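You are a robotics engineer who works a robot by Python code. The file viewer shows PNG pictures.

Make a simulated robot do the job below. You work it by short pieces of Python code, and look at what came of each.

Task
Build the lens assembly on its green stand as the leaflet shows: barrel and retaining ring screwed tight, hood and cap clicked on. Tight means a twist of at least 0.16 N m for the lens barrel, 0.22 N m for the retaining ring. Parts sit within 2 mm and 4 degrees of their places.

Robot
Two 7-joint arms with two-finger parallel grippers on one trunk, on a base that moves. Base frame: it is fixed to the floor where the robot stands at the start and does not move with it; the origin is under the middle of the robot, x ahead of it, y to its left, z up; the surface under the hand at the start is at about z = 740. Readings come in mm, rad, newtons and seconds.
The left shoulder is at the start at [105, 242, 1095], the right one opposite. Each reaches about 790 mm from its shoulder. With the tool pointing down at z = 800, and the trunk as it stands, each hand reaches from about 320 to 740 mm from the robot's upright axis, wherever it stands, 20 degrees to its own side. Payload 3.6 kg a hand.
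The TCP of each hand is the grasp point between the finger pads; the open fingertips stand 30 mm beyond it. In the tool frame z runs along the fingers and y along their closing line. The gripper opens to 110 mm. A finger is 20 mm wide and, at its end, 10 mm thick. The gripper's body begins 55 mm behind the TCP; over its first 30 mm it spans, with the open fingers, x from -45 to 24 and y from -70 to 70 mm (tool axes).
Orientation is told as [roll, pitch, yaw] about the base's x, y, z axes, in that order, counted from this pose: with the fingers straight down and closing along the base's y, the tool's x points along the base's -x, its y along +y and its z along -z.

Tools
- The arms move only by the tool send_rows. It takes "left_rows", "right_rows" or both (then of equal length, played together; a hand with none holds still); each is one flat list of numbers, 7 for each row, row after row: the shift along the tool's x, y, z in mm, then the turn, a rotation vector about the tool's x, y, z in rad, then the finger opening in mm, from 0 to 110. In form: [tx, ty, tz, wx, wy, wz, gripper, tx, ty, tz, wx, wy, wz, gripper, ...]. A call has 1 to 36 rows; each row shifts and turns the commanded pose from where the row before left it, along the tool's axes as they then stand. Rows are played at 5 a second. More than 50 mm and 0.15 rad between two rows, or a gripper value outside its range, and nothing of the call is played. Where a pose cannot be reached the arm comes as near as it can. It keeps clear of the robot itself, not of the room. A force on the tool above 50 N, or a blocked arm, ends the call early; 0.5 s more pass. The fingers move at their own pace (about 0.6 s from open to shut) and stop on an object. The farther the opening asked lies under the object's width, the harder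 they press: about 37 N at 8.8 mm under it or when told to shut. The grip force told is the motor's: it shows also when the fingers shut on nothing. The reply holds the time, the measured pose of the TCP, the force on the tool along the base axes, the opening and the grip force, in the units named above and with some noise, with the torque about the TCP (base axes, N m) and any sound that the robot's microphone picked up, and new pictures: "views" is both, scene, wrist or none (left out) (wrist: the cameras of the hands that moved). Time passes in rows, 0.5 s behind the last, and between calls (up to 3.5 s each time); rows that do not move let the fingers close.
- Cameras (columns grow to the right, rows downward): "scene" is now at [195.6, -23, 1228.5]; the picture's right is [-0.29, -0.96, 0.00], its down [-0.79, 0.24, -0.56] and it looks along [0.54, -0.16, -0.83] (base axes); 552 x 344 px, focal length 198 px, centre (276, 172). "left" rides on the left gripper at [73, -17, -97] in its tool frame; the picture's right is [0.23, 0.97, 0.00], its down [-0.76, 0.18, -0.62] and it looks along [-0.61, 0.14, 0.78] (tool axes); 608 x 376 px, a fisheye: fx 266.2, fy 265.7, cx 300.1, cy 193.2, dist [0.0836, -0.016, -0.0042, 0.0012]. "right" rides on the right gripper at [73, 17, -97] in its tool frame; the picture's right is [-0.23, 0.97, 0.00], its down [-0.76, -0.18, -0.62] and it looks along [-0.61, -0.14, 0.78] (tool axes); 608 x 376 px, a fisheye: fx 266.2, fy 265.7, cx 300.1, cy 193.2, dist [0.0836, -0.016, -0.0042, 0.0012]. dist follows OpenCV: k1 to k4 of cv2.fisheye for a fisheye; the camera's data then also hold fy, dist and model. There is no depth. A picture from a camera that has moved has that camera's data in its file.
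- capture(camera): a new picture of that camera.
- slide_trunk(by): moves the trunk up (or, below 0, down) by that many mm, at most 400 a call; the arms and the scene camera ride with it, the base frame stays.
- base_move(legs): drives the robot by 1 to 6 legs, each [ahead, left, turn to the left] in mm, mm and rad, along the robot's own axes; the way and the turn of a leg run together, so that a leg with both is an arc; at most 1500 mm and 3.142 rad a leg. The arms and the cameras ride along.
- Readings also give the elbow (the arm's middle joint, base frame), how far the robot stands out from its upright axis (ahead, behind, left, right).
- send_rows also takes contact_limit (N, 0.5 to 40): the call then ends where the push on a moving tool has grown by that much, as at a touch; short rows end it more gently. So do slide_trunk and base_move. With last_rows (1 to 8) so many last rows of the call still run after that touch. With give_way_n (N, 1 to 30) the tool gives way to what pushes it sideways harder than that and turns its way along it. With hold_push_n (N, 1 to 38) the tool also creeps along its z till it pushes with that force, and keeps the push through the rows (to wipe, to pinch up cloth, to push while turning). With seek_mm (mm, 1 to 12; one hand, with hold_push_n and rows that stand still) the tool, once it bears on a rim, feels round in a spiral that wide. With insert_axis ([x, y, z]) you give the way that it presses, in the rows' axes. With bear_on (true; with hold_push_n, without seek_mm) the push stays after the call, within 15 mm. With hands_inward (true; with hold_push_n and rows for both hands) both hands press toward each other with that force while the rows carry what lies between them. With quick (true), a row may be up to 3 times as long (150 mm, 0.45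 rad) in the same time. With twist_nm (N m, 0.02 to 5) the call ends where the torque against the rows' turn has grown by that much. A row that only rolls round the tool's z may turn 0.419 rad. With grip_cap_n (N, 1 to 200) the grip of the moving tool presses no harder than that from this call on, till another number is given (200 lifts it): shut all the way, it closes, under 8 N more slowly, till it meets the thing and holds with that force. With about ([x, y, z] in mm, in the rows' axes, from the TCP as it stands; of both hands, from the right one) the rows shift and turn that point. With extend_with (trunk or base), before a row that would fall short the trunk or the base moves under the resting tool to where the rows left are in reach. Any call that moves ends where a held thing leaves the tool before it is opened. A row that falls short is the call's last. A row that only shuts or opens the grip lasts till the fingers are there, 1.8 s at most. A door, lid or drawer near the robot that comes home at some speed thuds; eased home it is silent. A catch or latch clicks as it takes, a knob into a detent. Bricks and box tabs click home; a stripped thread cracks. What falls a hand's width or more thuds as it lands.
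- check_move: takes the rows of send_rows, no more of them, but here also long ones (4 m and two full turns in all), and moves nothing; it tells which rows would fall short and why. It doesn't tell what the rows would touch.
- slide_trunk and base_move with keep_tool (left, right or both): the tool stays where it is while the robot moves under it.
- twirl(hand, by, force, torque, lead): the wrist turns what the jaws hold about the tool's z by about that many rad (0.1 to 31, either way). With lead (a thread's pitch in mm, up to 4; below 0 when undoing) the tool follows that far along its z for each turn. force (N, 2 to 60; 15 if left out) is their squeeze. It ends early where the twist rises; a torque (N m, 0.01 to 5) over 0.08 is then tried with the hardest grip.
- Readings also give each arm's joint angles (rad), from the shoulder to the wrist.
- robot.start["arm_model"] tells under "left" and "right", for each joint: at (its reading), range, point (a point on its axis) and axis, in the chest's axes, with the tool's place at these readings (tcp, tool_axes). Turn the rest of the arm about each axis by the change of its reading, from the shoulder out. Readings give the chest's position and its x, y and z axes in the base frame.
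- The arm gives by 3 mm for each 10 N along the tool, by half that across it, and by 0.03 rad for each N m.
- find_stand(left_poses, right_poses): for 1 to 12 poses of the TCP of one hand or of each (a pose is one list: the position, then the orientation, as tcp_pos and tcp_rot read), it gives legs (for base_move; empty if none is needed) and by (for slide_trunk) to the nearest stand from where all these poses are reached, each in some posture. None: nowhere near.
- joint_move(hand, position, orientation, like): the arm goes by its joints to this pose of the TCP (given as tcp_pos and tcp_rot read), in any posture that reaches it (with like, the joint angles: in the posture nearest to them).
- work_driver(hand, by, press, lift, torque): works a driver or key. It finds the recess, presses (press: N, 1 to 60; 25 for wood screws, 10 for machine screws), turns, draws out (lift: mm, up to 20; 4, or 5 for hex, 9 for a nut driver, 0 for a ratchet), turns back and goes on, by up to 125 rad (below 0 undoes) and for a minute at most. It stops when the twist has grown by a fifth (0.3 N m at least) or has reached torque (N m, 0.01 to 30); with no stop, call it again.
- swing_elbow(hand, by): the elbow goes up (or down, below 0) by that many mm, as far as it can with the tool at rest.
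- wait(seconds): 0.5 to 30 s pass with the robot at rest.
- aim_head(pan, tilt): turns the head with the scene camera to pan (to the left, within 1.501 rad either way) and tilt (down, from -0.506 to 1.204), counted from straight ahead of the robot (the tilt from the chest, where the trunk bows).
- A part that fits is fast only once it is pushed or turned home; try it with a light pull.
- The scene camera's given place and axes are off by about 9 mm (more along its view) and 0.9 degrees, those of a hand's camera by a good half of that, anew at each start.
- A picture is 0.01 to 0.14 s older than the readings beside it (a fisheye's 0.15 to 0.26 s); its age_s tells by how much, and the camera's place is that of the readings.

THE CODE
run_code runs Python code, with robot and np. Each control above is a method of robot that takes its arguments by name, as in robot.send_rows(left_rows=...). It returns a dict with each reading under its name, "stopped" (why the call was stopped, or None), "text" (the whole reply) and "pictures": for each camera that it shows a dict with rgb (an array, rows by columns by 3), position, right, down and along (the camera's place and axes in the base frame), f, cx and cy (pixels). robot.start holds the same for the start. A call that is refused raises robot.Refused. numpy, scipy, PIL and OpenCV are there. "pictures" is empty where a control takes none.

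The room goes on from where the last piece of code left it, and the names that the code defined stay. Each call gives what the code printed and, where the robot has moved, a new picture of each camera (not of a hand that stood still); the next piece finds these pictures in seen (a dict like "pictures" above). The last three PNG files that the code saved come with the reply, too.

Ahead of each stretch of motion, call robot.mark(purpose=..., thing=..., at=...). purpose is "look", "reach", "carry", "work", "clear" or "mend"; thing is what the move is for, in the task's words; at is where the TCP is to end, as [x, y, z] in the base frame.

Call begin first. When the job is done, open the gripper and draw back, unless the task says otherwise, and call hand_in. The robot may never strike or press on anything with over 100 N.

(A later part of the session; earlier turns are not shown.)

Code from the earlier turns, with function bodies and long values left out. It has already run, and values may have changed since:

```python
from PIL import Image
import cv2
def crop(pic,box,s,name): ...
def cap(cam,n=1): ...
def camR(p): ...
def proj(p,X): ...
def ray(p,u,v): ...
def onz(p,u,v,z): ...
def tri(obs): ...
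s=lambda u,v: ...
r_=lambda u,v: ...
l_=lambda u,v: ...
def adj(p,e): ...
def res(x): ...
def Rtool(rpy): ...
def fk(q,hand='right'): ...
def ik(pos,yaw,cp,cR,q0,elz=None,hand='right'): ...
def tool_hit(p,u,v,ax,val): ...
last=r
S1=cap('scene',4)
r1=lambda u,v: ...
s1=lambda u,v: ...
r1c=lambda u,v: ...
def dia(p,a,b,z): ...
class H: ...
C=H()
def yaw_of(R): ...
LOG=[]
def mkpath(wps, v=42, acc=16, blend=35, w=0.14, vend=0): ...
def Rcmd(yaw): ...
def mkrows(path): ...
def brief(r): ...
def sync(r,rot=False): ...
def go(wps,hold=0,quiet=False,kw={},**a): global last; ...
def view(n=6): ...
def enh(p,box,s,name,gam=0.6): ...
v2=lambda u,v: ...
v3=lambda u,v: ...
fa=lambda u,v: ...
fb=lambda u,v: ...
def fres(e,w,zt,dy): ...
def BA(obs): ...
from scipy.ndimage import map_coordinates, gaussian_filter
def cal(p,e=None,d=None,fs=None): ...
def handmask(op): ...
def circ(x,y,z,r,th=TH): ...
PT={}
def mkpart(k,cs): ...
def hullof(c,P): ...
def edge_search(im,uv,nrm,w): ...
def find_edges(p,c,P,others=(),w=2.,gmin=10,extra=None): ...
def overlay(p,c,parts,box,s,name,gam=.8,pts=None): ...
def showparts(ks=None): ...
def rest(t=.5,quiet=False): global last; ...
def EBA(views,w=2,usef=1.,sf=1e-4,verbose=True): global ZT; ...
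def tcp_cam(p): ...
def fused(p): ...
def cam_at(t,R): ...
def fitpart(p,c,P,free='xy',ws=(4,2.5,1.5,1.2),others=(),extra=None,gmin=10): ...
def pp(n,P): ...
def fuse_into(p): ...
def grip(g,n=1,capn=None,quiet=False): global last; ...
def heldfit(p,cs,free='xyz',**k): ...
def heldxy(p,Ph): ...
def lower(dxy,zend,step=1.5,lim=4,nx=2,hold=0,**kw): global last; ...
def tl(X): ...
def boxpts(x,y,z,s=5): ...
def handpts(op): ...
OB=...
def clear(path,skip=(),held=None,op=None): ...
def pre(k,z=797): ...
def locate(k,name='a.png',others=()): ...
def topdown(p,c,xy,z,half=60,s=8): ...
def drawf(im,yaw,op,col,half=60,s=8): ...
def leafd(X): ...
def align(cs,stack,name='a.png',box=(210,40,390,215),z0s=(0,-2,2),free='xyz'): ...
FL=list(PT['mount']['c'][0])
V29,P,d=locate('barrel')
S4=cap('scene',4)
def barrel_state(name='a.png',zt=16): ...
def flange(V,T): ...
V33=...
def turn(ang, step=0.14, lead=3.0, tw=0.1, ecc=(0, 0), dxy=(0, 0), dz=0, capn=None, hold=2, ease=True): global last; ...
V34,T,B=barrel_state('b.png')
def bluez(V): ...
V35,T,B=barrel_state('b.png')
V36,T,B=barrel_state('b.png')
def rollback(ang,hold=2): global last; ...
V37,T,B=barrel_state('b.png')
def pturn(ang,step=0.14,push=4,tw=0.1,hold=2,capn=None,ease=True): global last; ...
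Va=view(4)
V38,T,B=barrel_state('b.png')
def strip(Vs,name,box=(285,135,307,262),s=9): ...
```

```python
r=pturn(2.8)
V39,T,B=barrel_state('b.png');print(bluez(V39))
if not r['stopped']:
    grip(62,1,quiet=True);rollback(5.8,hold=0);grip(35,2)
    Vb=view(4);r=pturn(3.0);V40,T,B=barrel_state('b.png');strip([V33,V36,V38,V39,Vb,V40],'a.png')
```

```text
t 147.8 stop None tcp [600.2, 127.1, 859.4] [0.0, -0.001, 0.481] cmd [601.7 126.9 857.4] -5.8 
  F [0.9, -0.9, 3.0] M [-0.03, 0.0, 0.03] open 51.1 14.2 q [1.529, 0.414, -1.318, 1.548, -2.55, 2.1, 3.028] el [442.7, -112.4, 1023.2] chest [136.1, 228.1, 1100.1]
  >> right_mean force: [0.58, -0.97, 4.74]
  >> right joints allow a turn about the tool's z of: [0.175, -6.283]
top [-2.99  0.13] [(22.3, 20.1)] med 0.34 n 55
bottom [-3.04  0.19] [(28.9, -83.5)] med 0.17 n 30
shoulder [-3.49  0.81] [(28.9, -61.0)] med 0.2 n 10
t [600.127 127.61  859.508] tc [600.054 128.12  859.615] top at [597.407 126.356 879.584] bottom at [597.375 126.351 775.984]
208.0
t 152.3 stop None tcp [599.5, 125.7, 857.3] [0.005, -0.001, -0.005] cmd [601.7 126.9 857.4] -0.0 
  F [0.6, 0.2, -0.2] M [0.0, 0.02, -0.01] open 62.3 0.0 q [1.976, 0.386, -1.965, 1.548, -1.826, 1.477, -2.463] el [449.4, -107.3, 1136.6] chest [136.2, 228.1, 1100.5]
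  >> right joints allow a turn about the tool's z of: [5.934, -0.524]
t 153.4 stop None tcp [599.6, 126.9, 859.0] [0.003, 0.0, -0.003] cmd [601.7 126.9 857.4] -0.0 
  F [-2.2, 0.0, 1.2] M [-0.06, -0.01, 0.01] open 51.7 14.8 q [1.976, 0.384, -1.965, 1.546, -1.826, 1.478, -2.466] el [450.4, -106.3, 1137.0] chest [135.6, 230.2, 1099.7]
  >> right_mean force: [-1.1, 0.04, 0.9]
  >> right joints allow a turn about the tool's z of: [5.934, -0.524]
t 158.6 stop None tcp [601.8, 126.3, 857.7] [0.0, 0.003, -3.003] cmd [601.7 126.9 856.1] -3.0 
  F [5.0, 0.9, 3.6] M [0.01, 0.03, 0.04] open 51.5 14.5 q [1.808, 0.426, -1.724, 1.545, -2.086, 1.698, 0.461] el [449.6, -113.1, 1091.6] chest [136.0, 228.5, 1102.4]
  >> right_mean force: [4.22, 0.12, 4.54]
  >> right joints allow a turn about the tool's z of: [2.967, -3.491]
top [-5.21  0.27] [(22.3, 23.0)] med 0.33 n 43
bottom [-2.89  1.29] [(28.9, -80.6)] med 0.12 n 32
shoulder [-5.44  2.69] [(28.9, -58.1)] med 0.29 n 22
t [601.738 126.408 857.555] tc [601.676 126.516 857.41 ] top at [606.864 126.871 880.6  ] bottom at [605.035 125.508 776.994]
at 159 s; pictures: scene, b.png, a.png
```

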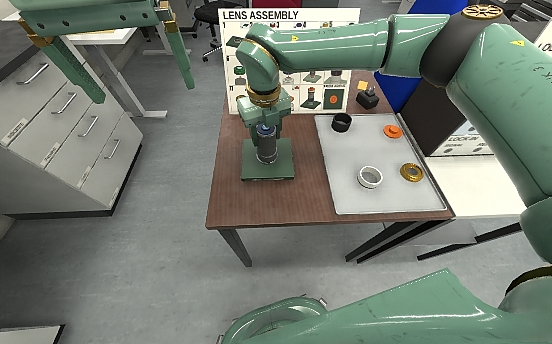

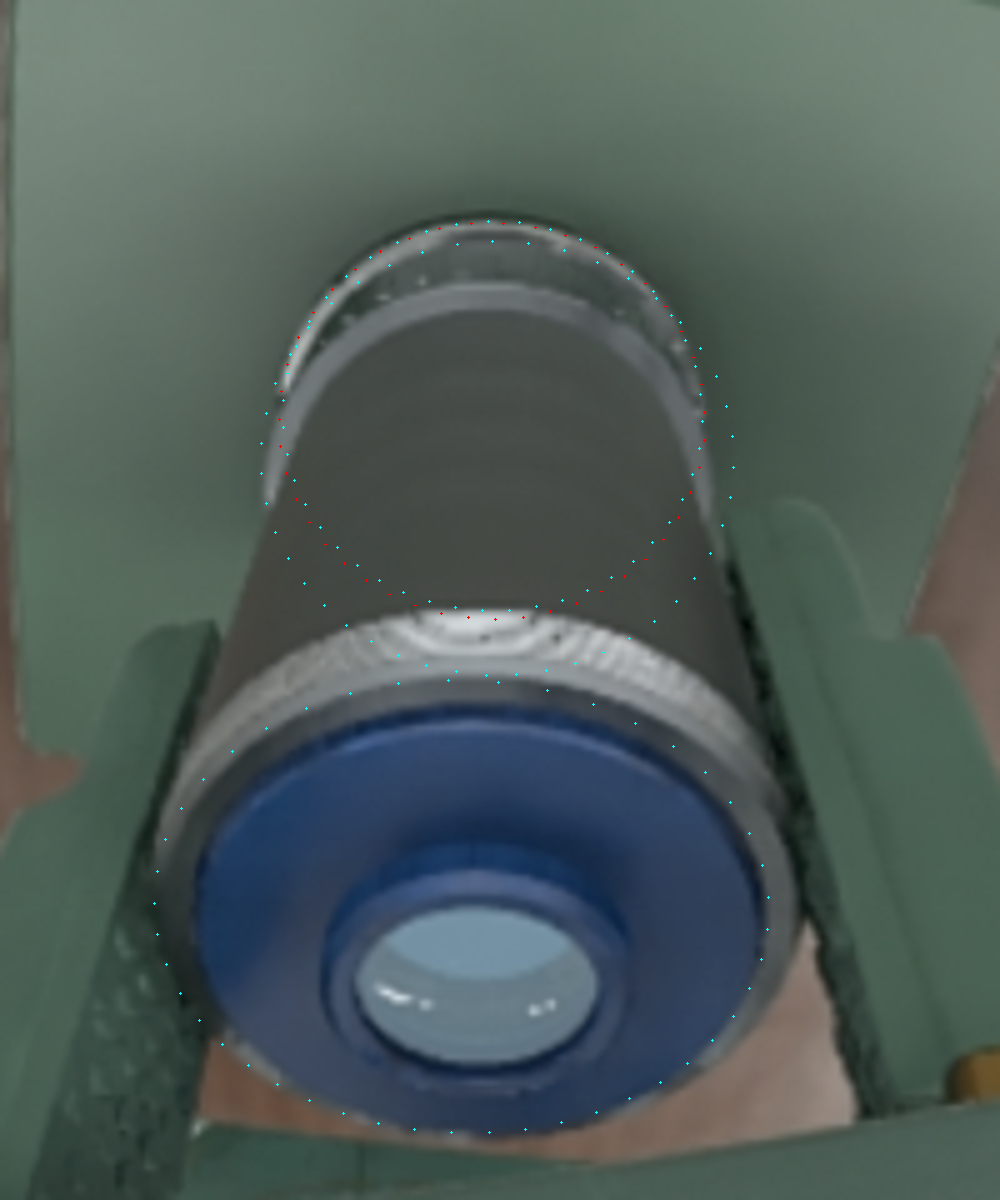

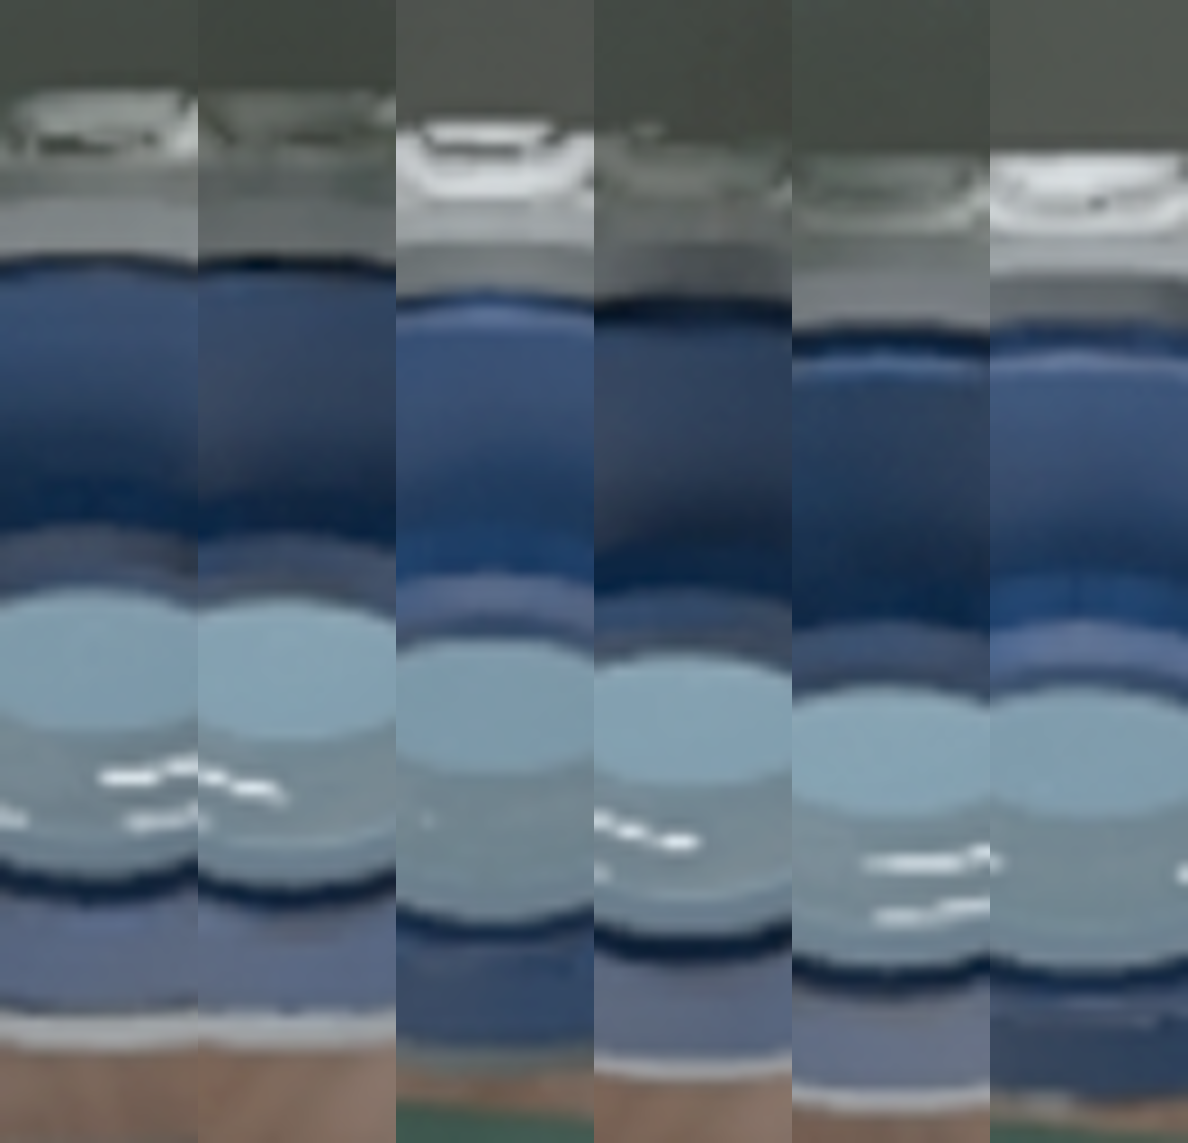

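```python
def shot(name='b.png',box=(200,30,400,270),s=5):
    V=view(6);fuse_into(V);enh(V,box,s,name,.8);return V
r=pturn(2.75)
V41=shot()
if not r['stopped']:
    grip(62,1,quiet=True);rollback(5.75,hold=0);grip(35,2)
    r=pturn(3.0);V42=shot();strip([V33,V39,V40,V41,V42],'a.png')
```

```text
t 163.4 stop None tcp [599.9, 125.2, 857.6] [0.0, -0.002, 0.528] cmd [601.7 126.9 856. ] -5.75 
  F [1.6, -0.8, 3.8] M [0.01, 0.02, 0.07] open 51.7 14.5 q [1.55, 0.421, -1.36, 1.548, -2.499, 2.049, 3.012] el [438.2, -115.4, 1027.3] chest [135.6, 228.4, 1102.4]
  >> right_mean force: [0.41, -1.0, 3.48]
  >> right joints allow a turn about the tool's z of: [0.175, -6.283]
t 167.8 stop None tcp [601.5, 126.0, 856.1] [0.004, -0.001, -0.005] cmd [601.7 126.9 856. ] -0.0 
  F [0.0, 0.0, 0.8] M [0.01, 0.02, -0.02] open 61.9 0.1 q [1.983, 0.379, -1.986, 1.545, -1.806, 1.456, -2.461] el [450.4, -104.9, 1136.9] chest [135.9, 228.4, 1102.4]
  >> right joints allow a turn about the tool's z of: [5.934, -0.524]
t 168.7 stop None tcp [601.9, 125.9, 855.7] [0.004, -0.001, -0.003] cmd [601.7 126.9 856. ] -0.0 
  F [1.6, 1.9, 0.5] M [-0.04, 0.02, -0.02] open 52.0 14.9 q [1.984, 0.379, -1.986, 1.543, -1.805, 1.457, -2.464] el [451.0, -106.5, 1137.5] chest [135.9, 228.6, 1102.4]
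  >> right_mean force: [0.81, 0.4, 0.61]
  >> right joints allow a turn about the tool's z of: [5.934, -0.524]
t 171.5 stop stopped in row 12 (right hand): the torque grew by the amount asked; the commanded pose is now the measured one tcp [601.7, 125.6, 855.4] [0.0, 0.001, -1.276] cmd [601.7 126.9 855.7] -1.276 
  F [-2.2, 0.1, 0.7] M [-0.03, -0.02, -0.16] open 51.9 14.7 q [1.93, 0.396, -1.908, 1.543, -1.894, 1.531, -1.206] el [447.1, -109.0, 1123.5] chest [135.6, 228.4, 1102.3]
  >> right joints allow a turn about the tool's z of: [4.712, -1.745]
  >> stopped in row 12 (right hand): the torque grew by the amount asked; the commanded pose is now the measured one
at 171 s; pictures: scene, right, b.png, a.png
```

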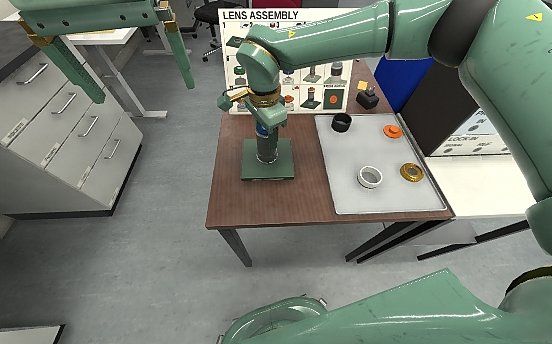

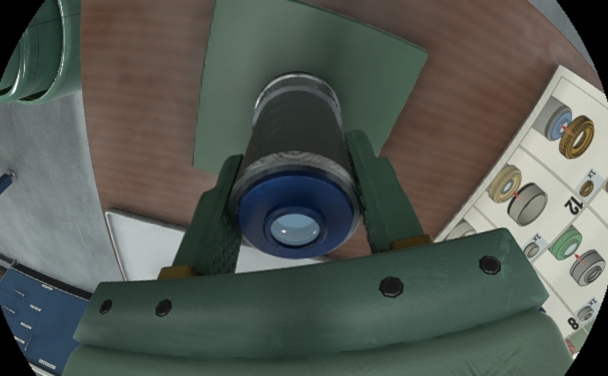

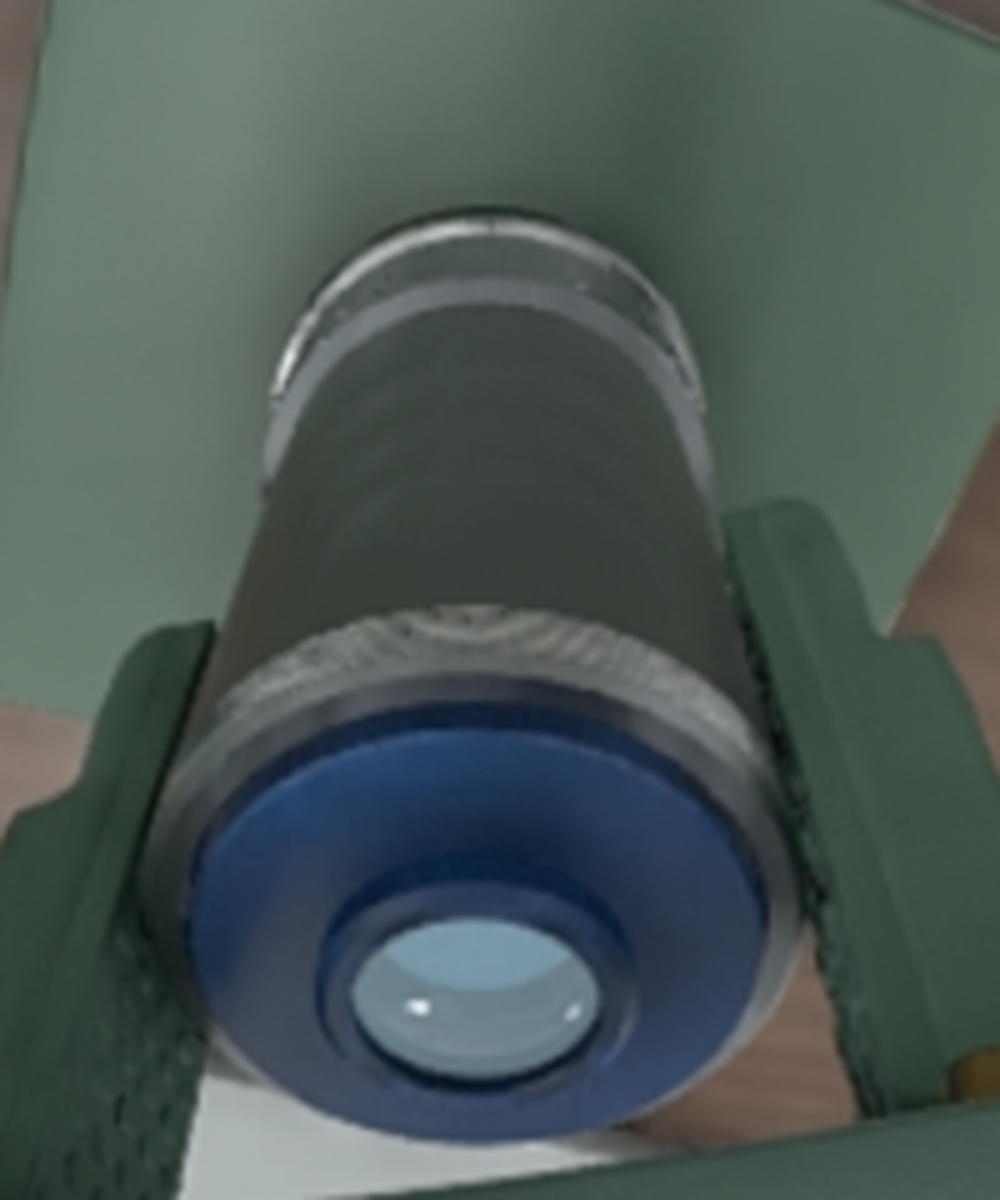

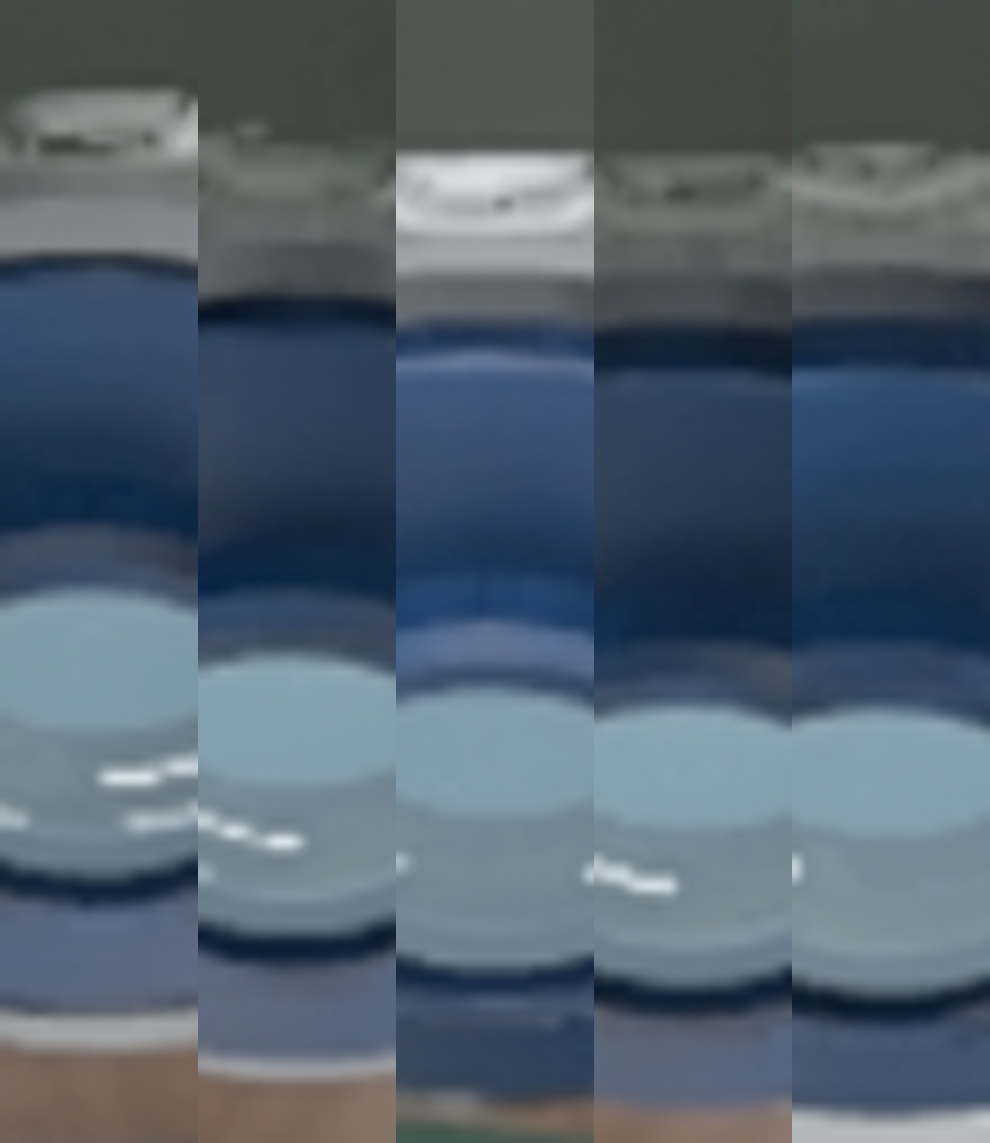

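```python
def standedge(S):
    g=S['rgb'].astype(float);a=g[...,1]-g[...,0];out=[]
    for rows,c0,c1 in [((142,150),238,250),((168,176),236,248),((142,150),284,297),((168,176),288,300)]:
        p=a[rows[0]:rows[1],c0:c1].mean(0);p=(p-p.min())/(p.max()-p.min());out.append(round(float(p.sum()),2))
    return out
print(standedge(S1),standedge(S4),standedge(cap('scene',3)))
def nudge(a,n=2,hold=2,capn=None):
    global last
    kw={'grip_cap_n':capn} if capn else {}
    last=r=robot.send_rows(right_rows=[0,0,0,0,0,float(a/n),float(C.g)]*n+[0,0,0,0,0,0,float(C.g)]*hold,**kw);C.yaw-=a;C.R=Rcmd(C.yaw)
    print(round(C.yaw,3),r['right_tcp_rot'],'M',r['right_moment'],'F',r['right_force'],r['right_grasp_force'],r['stopped'],[l for l in r['text'].split('\n') if 'sound' in l or 'hear' in l or 'crack' in l]);return r['right_moment'][2]
m=nudge(0.012,capn=200)
for i in range(3):
    if m>0.28: break
    m=nudge(0.012)
print(standedge(cap('scene',3)))
```

```text
[6.88, 6.6, 7.57, 6.55] [7.26, 6.97, 6.95, 6.04] [7.18, 6.91, 7.12, 6.08]
-1.288 [0.001, -0.001, -1.284] M [0.01, 0.0, 0.14] F [0.6, -1.2, 2.0] 36.3 None []
-1.3 [0.002, 0.0, -1.291] M [0.02, 0.03, 0.19] F [-1.0, 0.1, 0.9] 36.0 None []
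-1.312 [0.0, -0.001, -1.306] M [0.0, 0.0, 0.17] F [0.2, -1.8, 0.4] 36.5 None []
-1.324 [0.001, 0.0, -1.315] M [0.01, 0.01, 0.14] F [2.3, -1.9, 2.5] 35.7 None []
[7.3, 6.91, 7.05, 6.1]
at 175 s; pictures: scene
```

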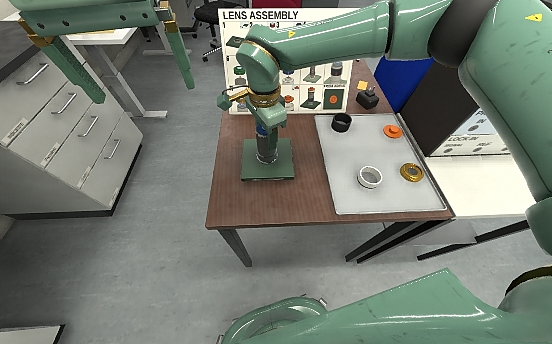

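```python
for i in range(6):
    m=nudge(0.06,n=3)
    if m>0.26: break
print(standedge(cap('scene',3)))
```

```text
-1.384 [-0.001, 0.001, -1.374] M [0.02, -0.03, 0.18] F [1.3, -0.2, 1.9] 36.1 None []
-1.444 [-0.001, 0.0, -1.436] M [0.01, 0.02, 0.25] F [-1.7, 0.0, 1.9] 36.4 None []
-1.504 [-0.001, 0.0, -1.493] M [0.02, -0.01, 0.29] F [-1.8, 0.0, 1.3] 36.9 None []
[7.31, 6.98, 7.01, 6.09]
at 178 s; pictures: scene, right
```

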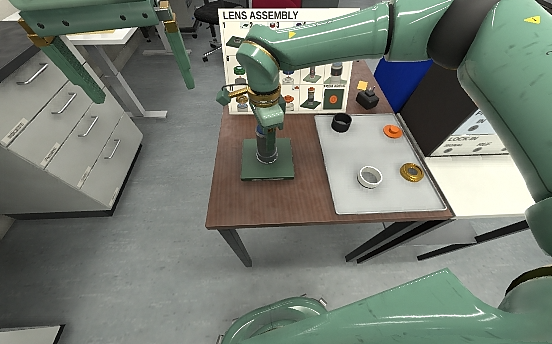

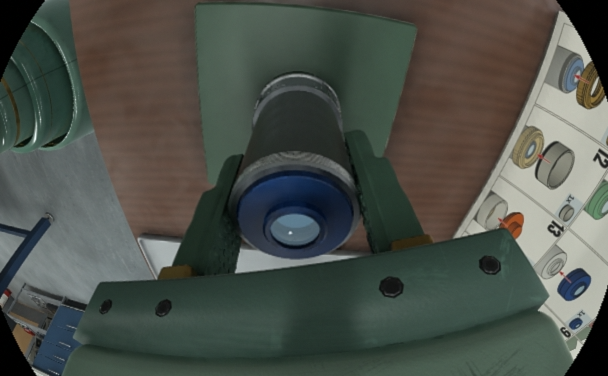

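```python
robot.mark(purpose='clear',thing='lens barrel',at=[601,126,935])
grip(68,1,quiet=True);print(last['right_opening'],last['right_tcp_pos'])
OB['stack']=(PT['mount']['xy'],26,882)
robot.mark(purpose='reach',thing='black focus ring',at=[669,-151,790])
W=[(C.p[0],C.p[1],946,C.yaw,74),(*pre('ring',880),-0.9,76),(*pre('ring',818),-0.9,76)]
path=mkpath(W,blend=28);cl=clear(path,['ring']);print(cl);assert min(cl.values(),default=99)>3
go(W,hold=2,blend=28)
V43,P,d=locate('ring')
```

```text
67.4 [601.2, 125.6, 854.1]
{'stack': 7.4}
t 182.4 stop None tcp [671.1, -151.0, 818.1] [-0.004, 0.001, -0.895] cmd [ 670.3 -149.6  818. ] -0.9 
  F [1.1, 0.0, 0.1] M [0.01, -0.01, 0.01] open 75.0 0.0 q [1.861, 0.74, -2.011, 1.091, -1.763, 1.466, -2.368] el [403.5, -204.3, 1097.6] chest [135.8, 228.3, 1102.4]
  >> right_mean force: [0.18, 0.05, -0.11]
  >> right joints allow a turn about the tool's z of: [5.411, -0.524]
t [ 671.379 -151.26   817.569] tc [ 671.657 -151.52   817.038]
xy [ 669.6  -151.04] [(29.7, 746.5), (29.7, 781.6)] med 0.13 n 93
xyz [ 669.54 -150.88] [(29.7, 746.9), (29.7, 782.0)] med 0.08 n 93
offset [-1.834  0.378] floor below tcp 70.66257168622383
at 182 s; pictures: scene, right, a.png
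```

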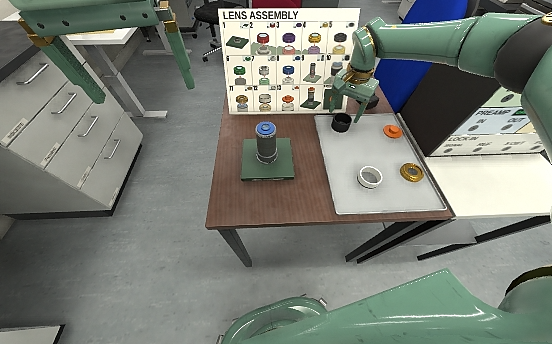

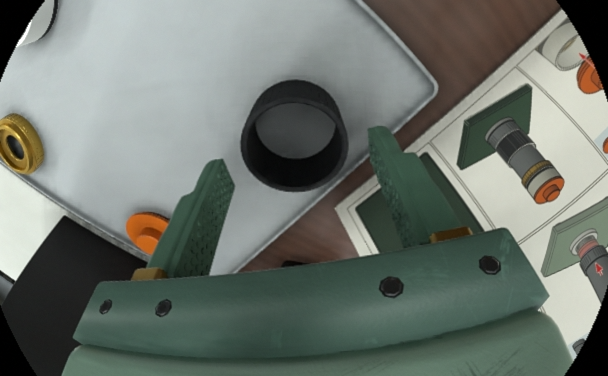

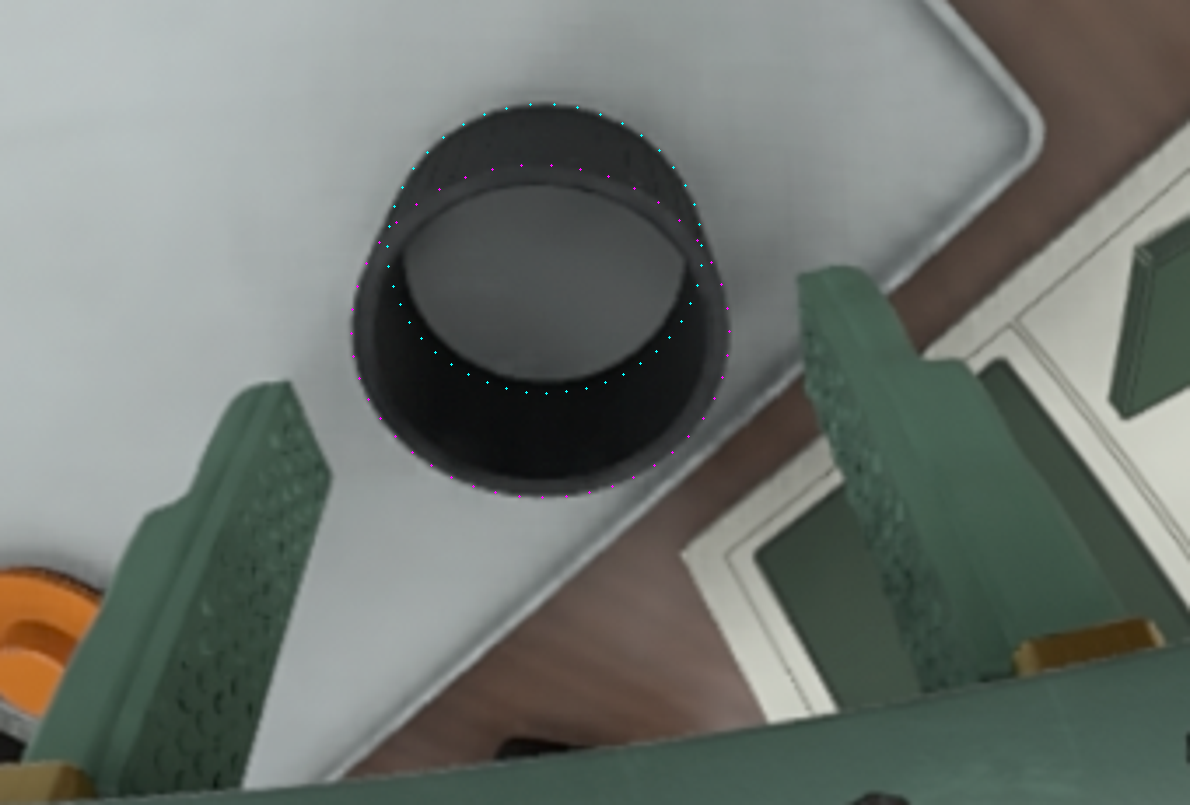

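```python
go([(*(C.p[:2]+d),791.5,-0.9,76)])
r=grip(45,2,30);assert 55<r['right_opening']<62
robot.mark(purpose='carry',thing='black focus ring',at=[601,126,838])
del OB['ring']
W=[(C.p[0],C.p[1],865,-0.9,45),(618,60,955,-0.9,45),(602.0,126.8,955,-0.9,45),(602.0,126.8,927,-0.9,45)]
path=mkpath(W,blend=28);print(path[-9:].round(1))
go(W,hold=2,blend=28)
SH=[28.9,793.7,'near']
V44,Ph,h,Ps=align([[29.7,-44,'s'],[29.7,-8.9,'s']],[FL,SH],box=(210,40,390,230))
```

```text
t 183.4 stop None tcp [669.4, -151.8, 790.6] [-0.004, 0.001, -0.895] cmd [ 668.5 -149.3  791.5] -0.9 
  F [0.0, 0.0, 0.0] M [0.03, 0.0, 0.0] open 75.0 0.2 q [1.803, 0.73, -2.0, 1.072, -1.759, 1.412, -2.349] el [403.0, -200.1, 1083.1] chest [135.8, 228.3, 1102.4]
  >> right joints allow a turn about the tool's z of: [5.411, -0.524]
t 184.6 stop None tcp [669.1, -151.5, 790.4] [-0.001, -0.001, -0.897] cmd [ 668.5 -149.3  791.5] -0.9 
  F [0.3, 0.1, 1.3] M [0.0, 0.03, 0.02] open 58.4 28.9 q [1.803, 0.733, -2.0, 1.08, -1.765, 1.407, -2.34] el [402.3, -203.8, 1084.7] chest [135.6, 228.3, 1102.4]
  >> right_mean force: [0.19, 0.04, 0.15]
  >> right joints allow a turn about the tool's z of: [5.411, -0.524]
[[651.5 -78.7 895.3  -0.9  45. ]
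 [642.8 -43.  910.7  -0.9  45. ]
 [634.2  -7.3 926.1  -0.9  45. ]
 [625.6  28.4 941.4  -0.9  45. ]
 [616.7  65.3 953.2  -0.9  45. ]
 [608.4 100.  955.   -0.9  45. ]
 [602.9 122.9 947.6  -0.9  45. ]
 [602.  126.8 932.7  -0.9  45. ]
 [602.  126.8 927.   -0.9  45. ]]
t 187.7 stop None tcp [601.6, 125.3, 926.5] [-0.001, -0.001, -0.897] cmd [602.  126.8 927. ] -0.9 
  F [-0.2, 0.7, -0.9] M [0.01, 0.01, 0.0] open 58.4 29.2 q [2.063, 0.408, -1.869, 1.553, -1.833, 1.66, -1.66] el [444.7, -111.1, 1164.1] chest [135.8, 228.4, 1102.4]
  >> right_mean force: [0.21, 0.18, -0.68]
  >> right joints allow a turn about the tool's z of: [5.061, -1.222]
held [-0.14 -0.01] [(29.7, -44.1), (29.7, -9.0)] med 0.12 n 63
t [602.126 125.59  926.136] tc [602.652 125.88  925.773] held at [602.072 125.625 882.002]
  below [601.07 124.09] [(30.8, 769.0)] med 0.19 n 28
   delta [-1.002 -1.537]
  below [599.43 123.87] [(28.9, 793.7)] med 0.33 n 26
   delta [-2.644 -1.759]
at 188 s; pictures: scene, right, a.png
```

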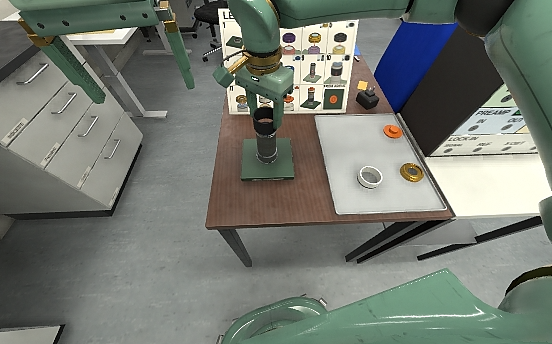

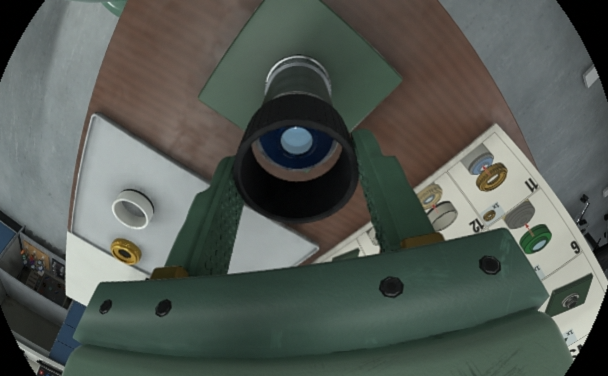

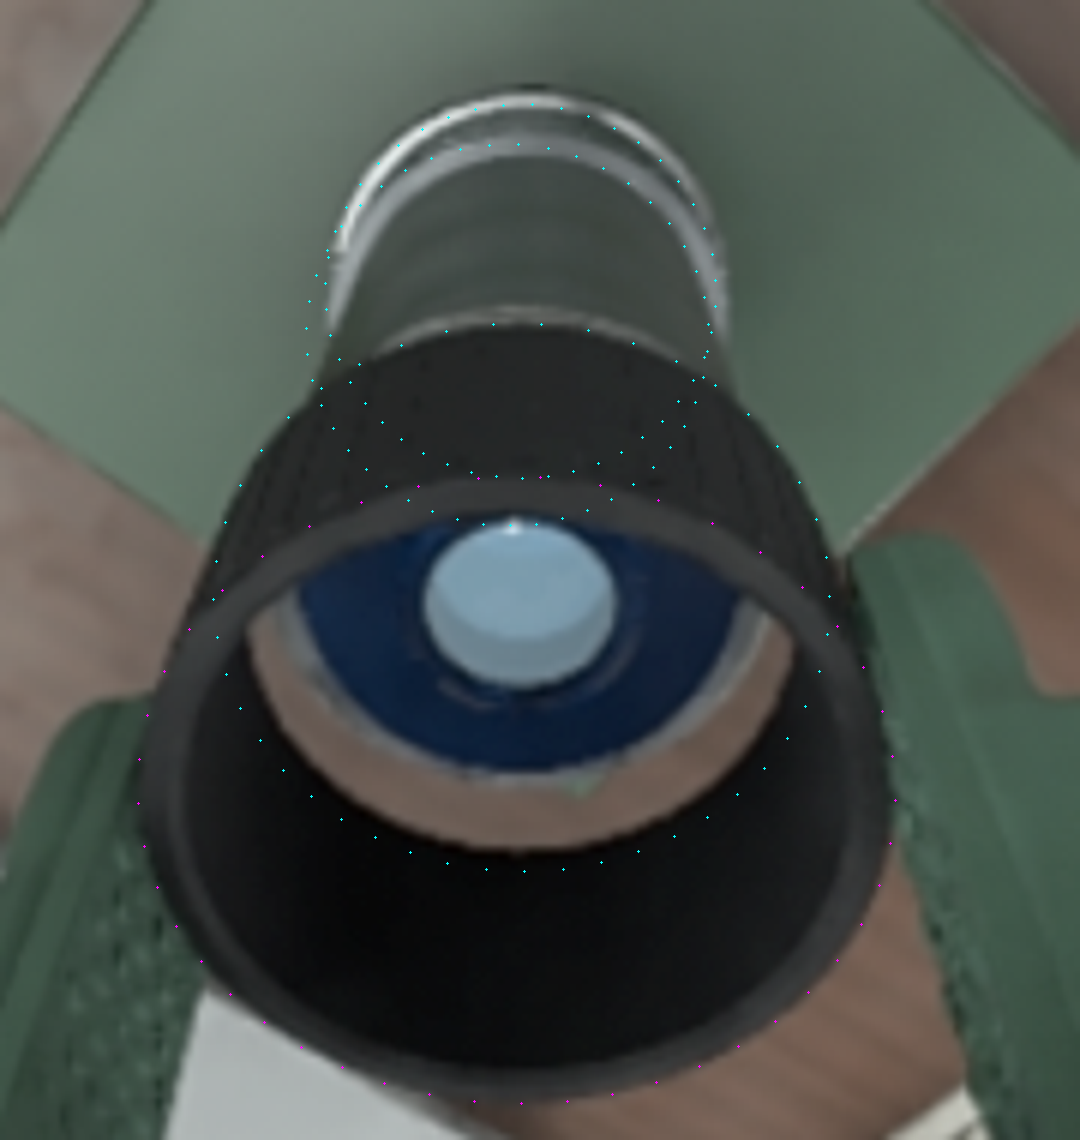

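```python
def gridfit(V,circs,rng=3,st=.2,mask=None,xy0=None,c=None):
    c=c or cam_at(V['t'],V['R']);im=V['rgb'].astype(float);xy0=PT['mount']['xy'] if xy0 is None else xy0
    a0=np.arctan2(*(c['position'][:2]-xy0)[::-1]);g=np.arange(-rng,rng+.01,st);Sc=np.zeros((len(g),len(g)));P0=[];N=[]
    for r,z,side,half in circs:
        th=a0+(np.pi if side=='far' else 0)+np.linspace(-half,half,41);X=circ(*xy0,z,r,th);uv=proj(c,X);t=np.gradient(uv,axis=0);n=np.c_[t[:,1],-t[:,0]];n/=np.linalg.norm(n,axis=1)[:,None];P0.append(X);N.append(n)
    P0=np.vstack(P0);N=np.vstack(N);sm=lambda uv:np.stack([map_coordinates(im[...,k],[uv[:,1]-.5,uv[:,0]-.5],order=1) for k in range(3)],1)
    for i,dx in enumerate(g):
        for j,dy in enumerate(g):
            uv=proj(c,P0+[dx,dy,0]);Sc[i,j]=np.sqrt(np.linalg.norm(sm(uv+.5*N)-sm(uv-.5*N),axis=1)).mean()
    i,j=np.unravel_index(Sc.argmax(),Sc.shape);xy=xy0+[g[i],g[j]];return xy,proj(c,P0+[g[i],g[j],0])
FOOT=[(30.8,769,'near',1.2),(28.9,771.2,'near',1.0),(28.9,793.7,'near',1.2),(25.8,794,'near',1.1)]
xa,pa=gridfit(V44,FOOT);xb,pb=gridfit(V44,[(21.8,877.3,'far',1.4)])
print(xa,xb,h)
overlay(V44,None,[],(210,40,390,230),6,'a.png',pts=np.vstack([pa,pb])[::2]);
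```

```text
[601.525 126.404] [601.125 127.004] [602.072 125.625 882.002]
at 188 s; pictures: a.png
```

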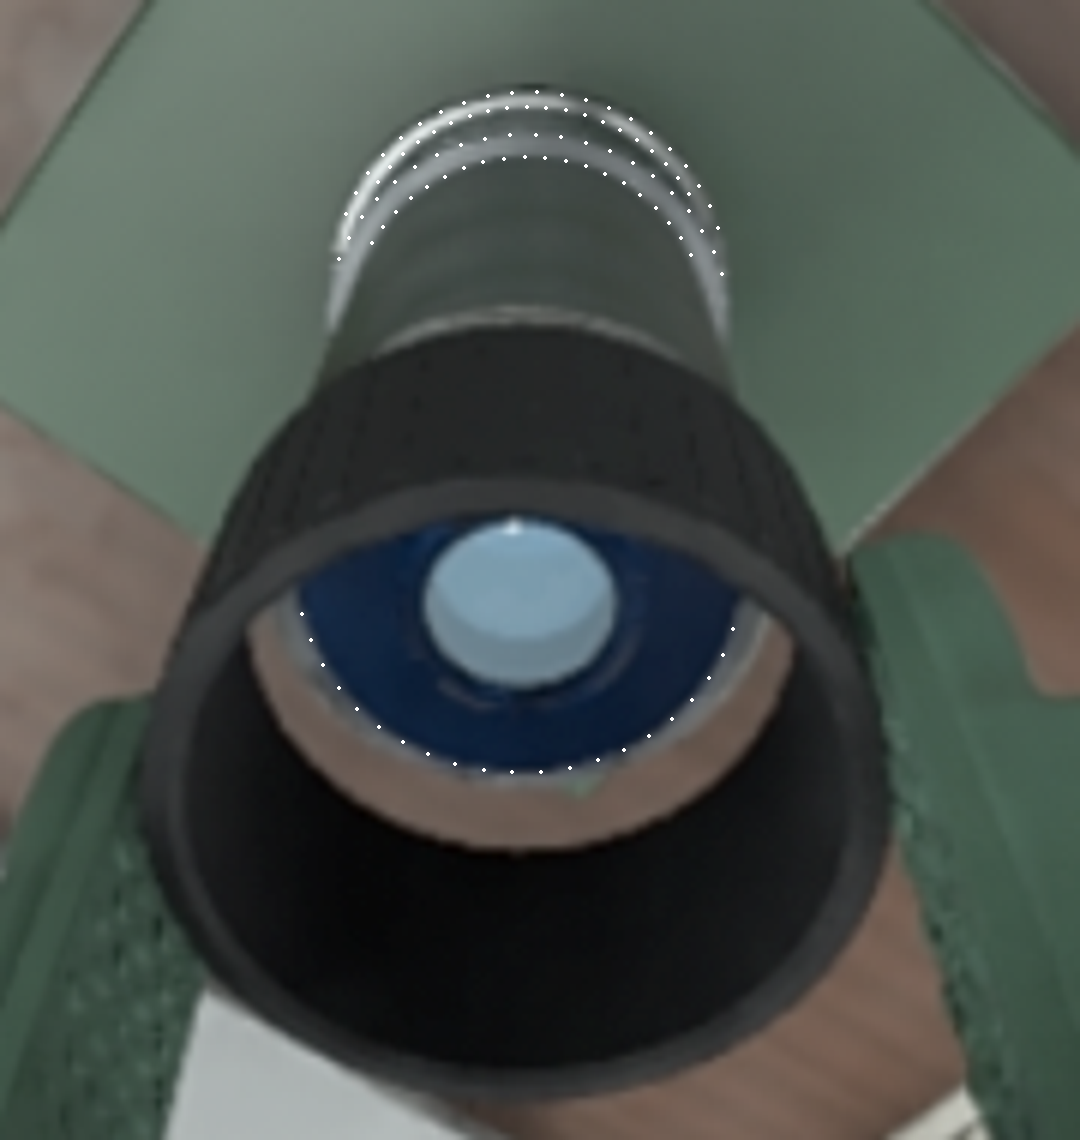

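```python
r=lower([-0.7,1.0],906,step=1.6,lim=4,hold=0,nx=1)
if not r['stopped']:
    r=lower([0,0],846,step=4.5,lim=5)
    if not r['stopped']: r=lower([0,0],835,step=1.5,lim=5,hold=2)
rest()
V45,Ph,h,Ps=align(Ph['c'],[],box=(200,40,400,275))
```

```text
t 190.8 stop None tcp [602.2, 126.2, 906.2] [-0.001, -0.002, -0.897] cmd [601.3 127.8 906. ] -0.9 
  F [-0.7, 0.1, -0.3] M [0.0, 0.02, 0.02] open 58.4 28.8 q [2.025, 0.403, -1.878, 1.555, -1.852, 1.623, -1.632] el [445.3, -111.6, 1152.1] chest [135.8, 228.4, 1102.3]
  >> right joints allow a turn about the tool's z of: [5.061, -1.396]
t 194.1 stop None tcp [600.3, 126.4, 846.4] [-0.001, -0.002, -0.897] cmd [601.3 127.8 846. ] -0.9 
  F [-0.5, 0.2, -0.4] M [-0.04, 0.02, -0.01] open 58.4 28.8 q [1.909, 0.391, -1.909, 1.536, -1.909, 1.518, -1.578] el [452.2, -106.9, 1115.8] chest [135.8, 228.4, 1102.4]
  >> right joints allow a turn about the tool's z of: [5.061, -1.396]
t 196.5 stop stopped in row 9 (right hand): the force on the tool changed by as much as was asked; the commanded pose now lies on the row's line, as far along as the tool got tcp [603.1, 127.6, 838.1] [-0.002, -0.001, -0.897] cmd [601.3 127.8 838.1] -0.9 
  F [-2.0, 0.0, -0.5] M [0.0, 0.07, -0.02] open 58.4 28.5 q [1.892, 0.386, -1.915, 1.525, -1.915, 1.504, -1.574] el [451.3, -108.5, 1113.7] chest [135.7, 228.4, 1102.3]
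  >> right joints allow a turn about the tool's z of: [5.061, -1.396]
  >> stopped in row 9 (right hand): the force on the tool changed by as much as was asked; the commanded pose now lies on the row's line, as far along as the tool got
t 197.0 stop None tcp [603.1, 127.6, 838.1] [-0.002, -0.001, -0.897] cmd [601.3 127.8 838.1] -0.9 
  F [-0.9, -0.2, -0.3] M [0.01, 0.02, 0.01] open 58.4 28.2 q [1.892, 0.386, -1.915, 1.525, -1.915, 1.504, -1.574] el [451.3, -108.5, 1113.7] chest [135.7, 228.3, 1102.4]
  >> right_mean force: [-1.15, -1.11, -0.91]
held [-0.34  0.08] [(29.7, -43.8), (29.7, -8.7)] med 0.14 n 40
t [602.215 126.992 837.635] tc [601.33  126.383 837.169] held at [602.076 127.188 793.849]
at 197 s; pictures: scene, right, a.png
```

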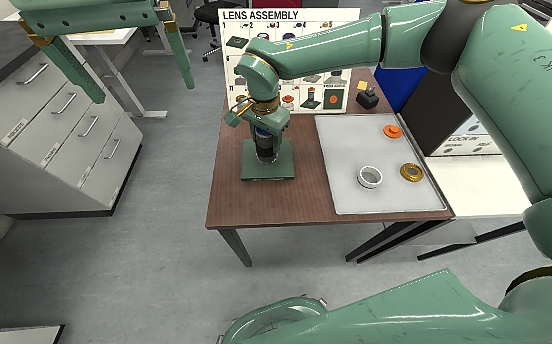

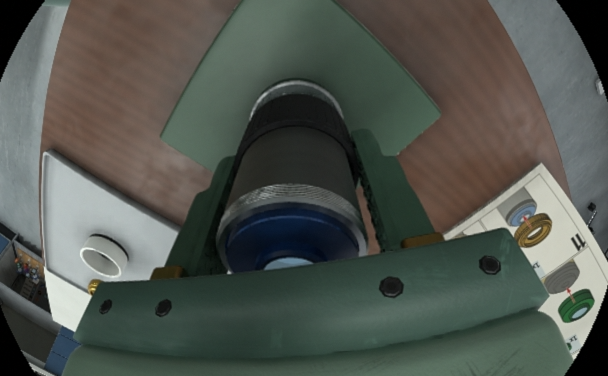

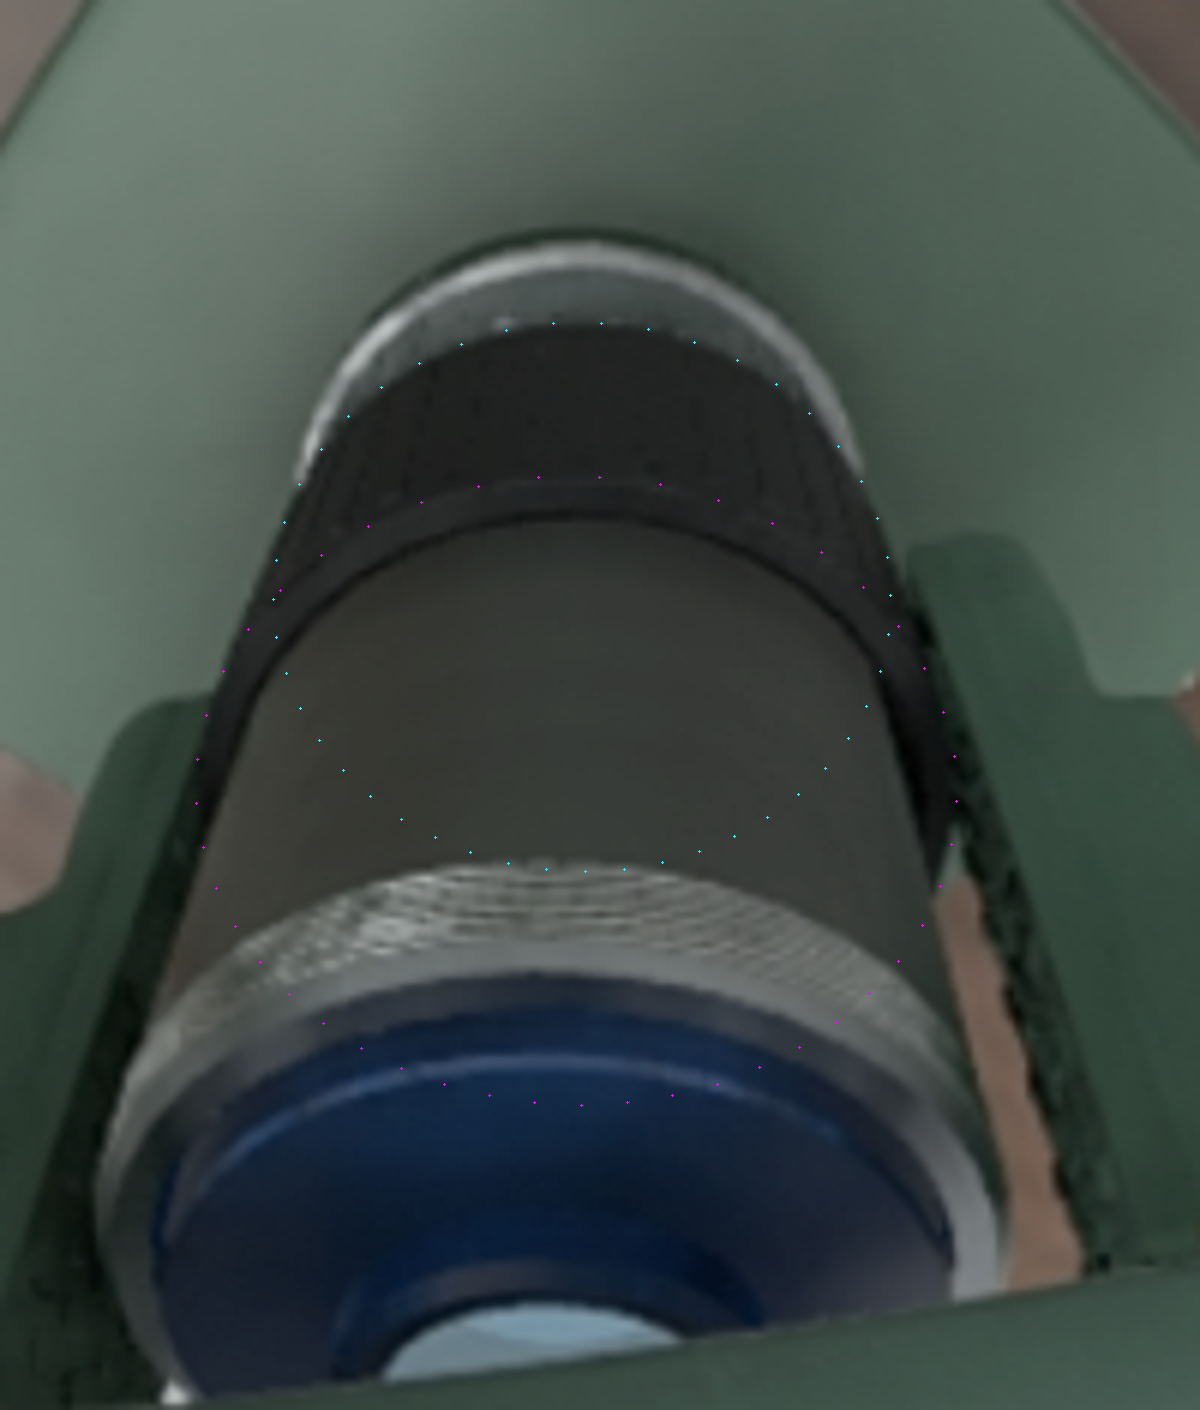

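```python
robot.mark(purpose='clear',thing='black focus ring',at=[601,127,935])
grip(74,1,quiet=True);print(last['right_opening'],last['right_tcp_pos'])
robot.mark(purpose='reach',thing='retaining ring',at=[435,-260,777])
W=[(C.p[0],C.p[1],946,C.yaw,74),(*pre('gold',865),-1.75,74),(*pre('gold',800),-1.75,74)]
path=mkpath(W,blend=28);cl=clear(path,['gold']);print(cl);assert min(cl.values(),default=99)>3
go(W,hold=2,blend=28)
V46,P,d=locate('gold')
crop(V29,(55,30,155,130),10,'b.png')
```

```text
74.3 [603.0, 128.0, 837.7]
{'stack': 9.8}
t 201.2 stop None tcp [436.8, -260.8, 800.3] [-0.002, -0.002, -1.747] cmd [ 436.5 -258.6  800. ] -1.75 
  F [-0.5, 0.2, 0.1] M [-0.04, 0.0, 0.01] open 74.3 0.0 q [2.023, 1.597, -2.133, 1.927, -2.136, 1.485, -1.473] el [171.1, -324.8, 1084.6] chest [135.6, 228.2, 1102.4]
  >> right_mean force: [0.27, 0.05, -0.25]
  >> right joints allow a turn about the tool's z of: [4.363, -1.396]
t [ 436.873 -260.48   799.607] tc [ 436.945 -260.159  798.915]
xy [ 434.8  -259.09] [(29.6, 746.5), (29.6, 758.0)] med 0.19 n 85
xyz [ 434.8 -259.1] [(29.6, 746.5), (29.6, 758.0)] med 0.2 n 85
offset [-2.073  1.378] floor below tcp 53.08773174401472
at 201 s; pictures: scene, right, a.png, b.png
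```

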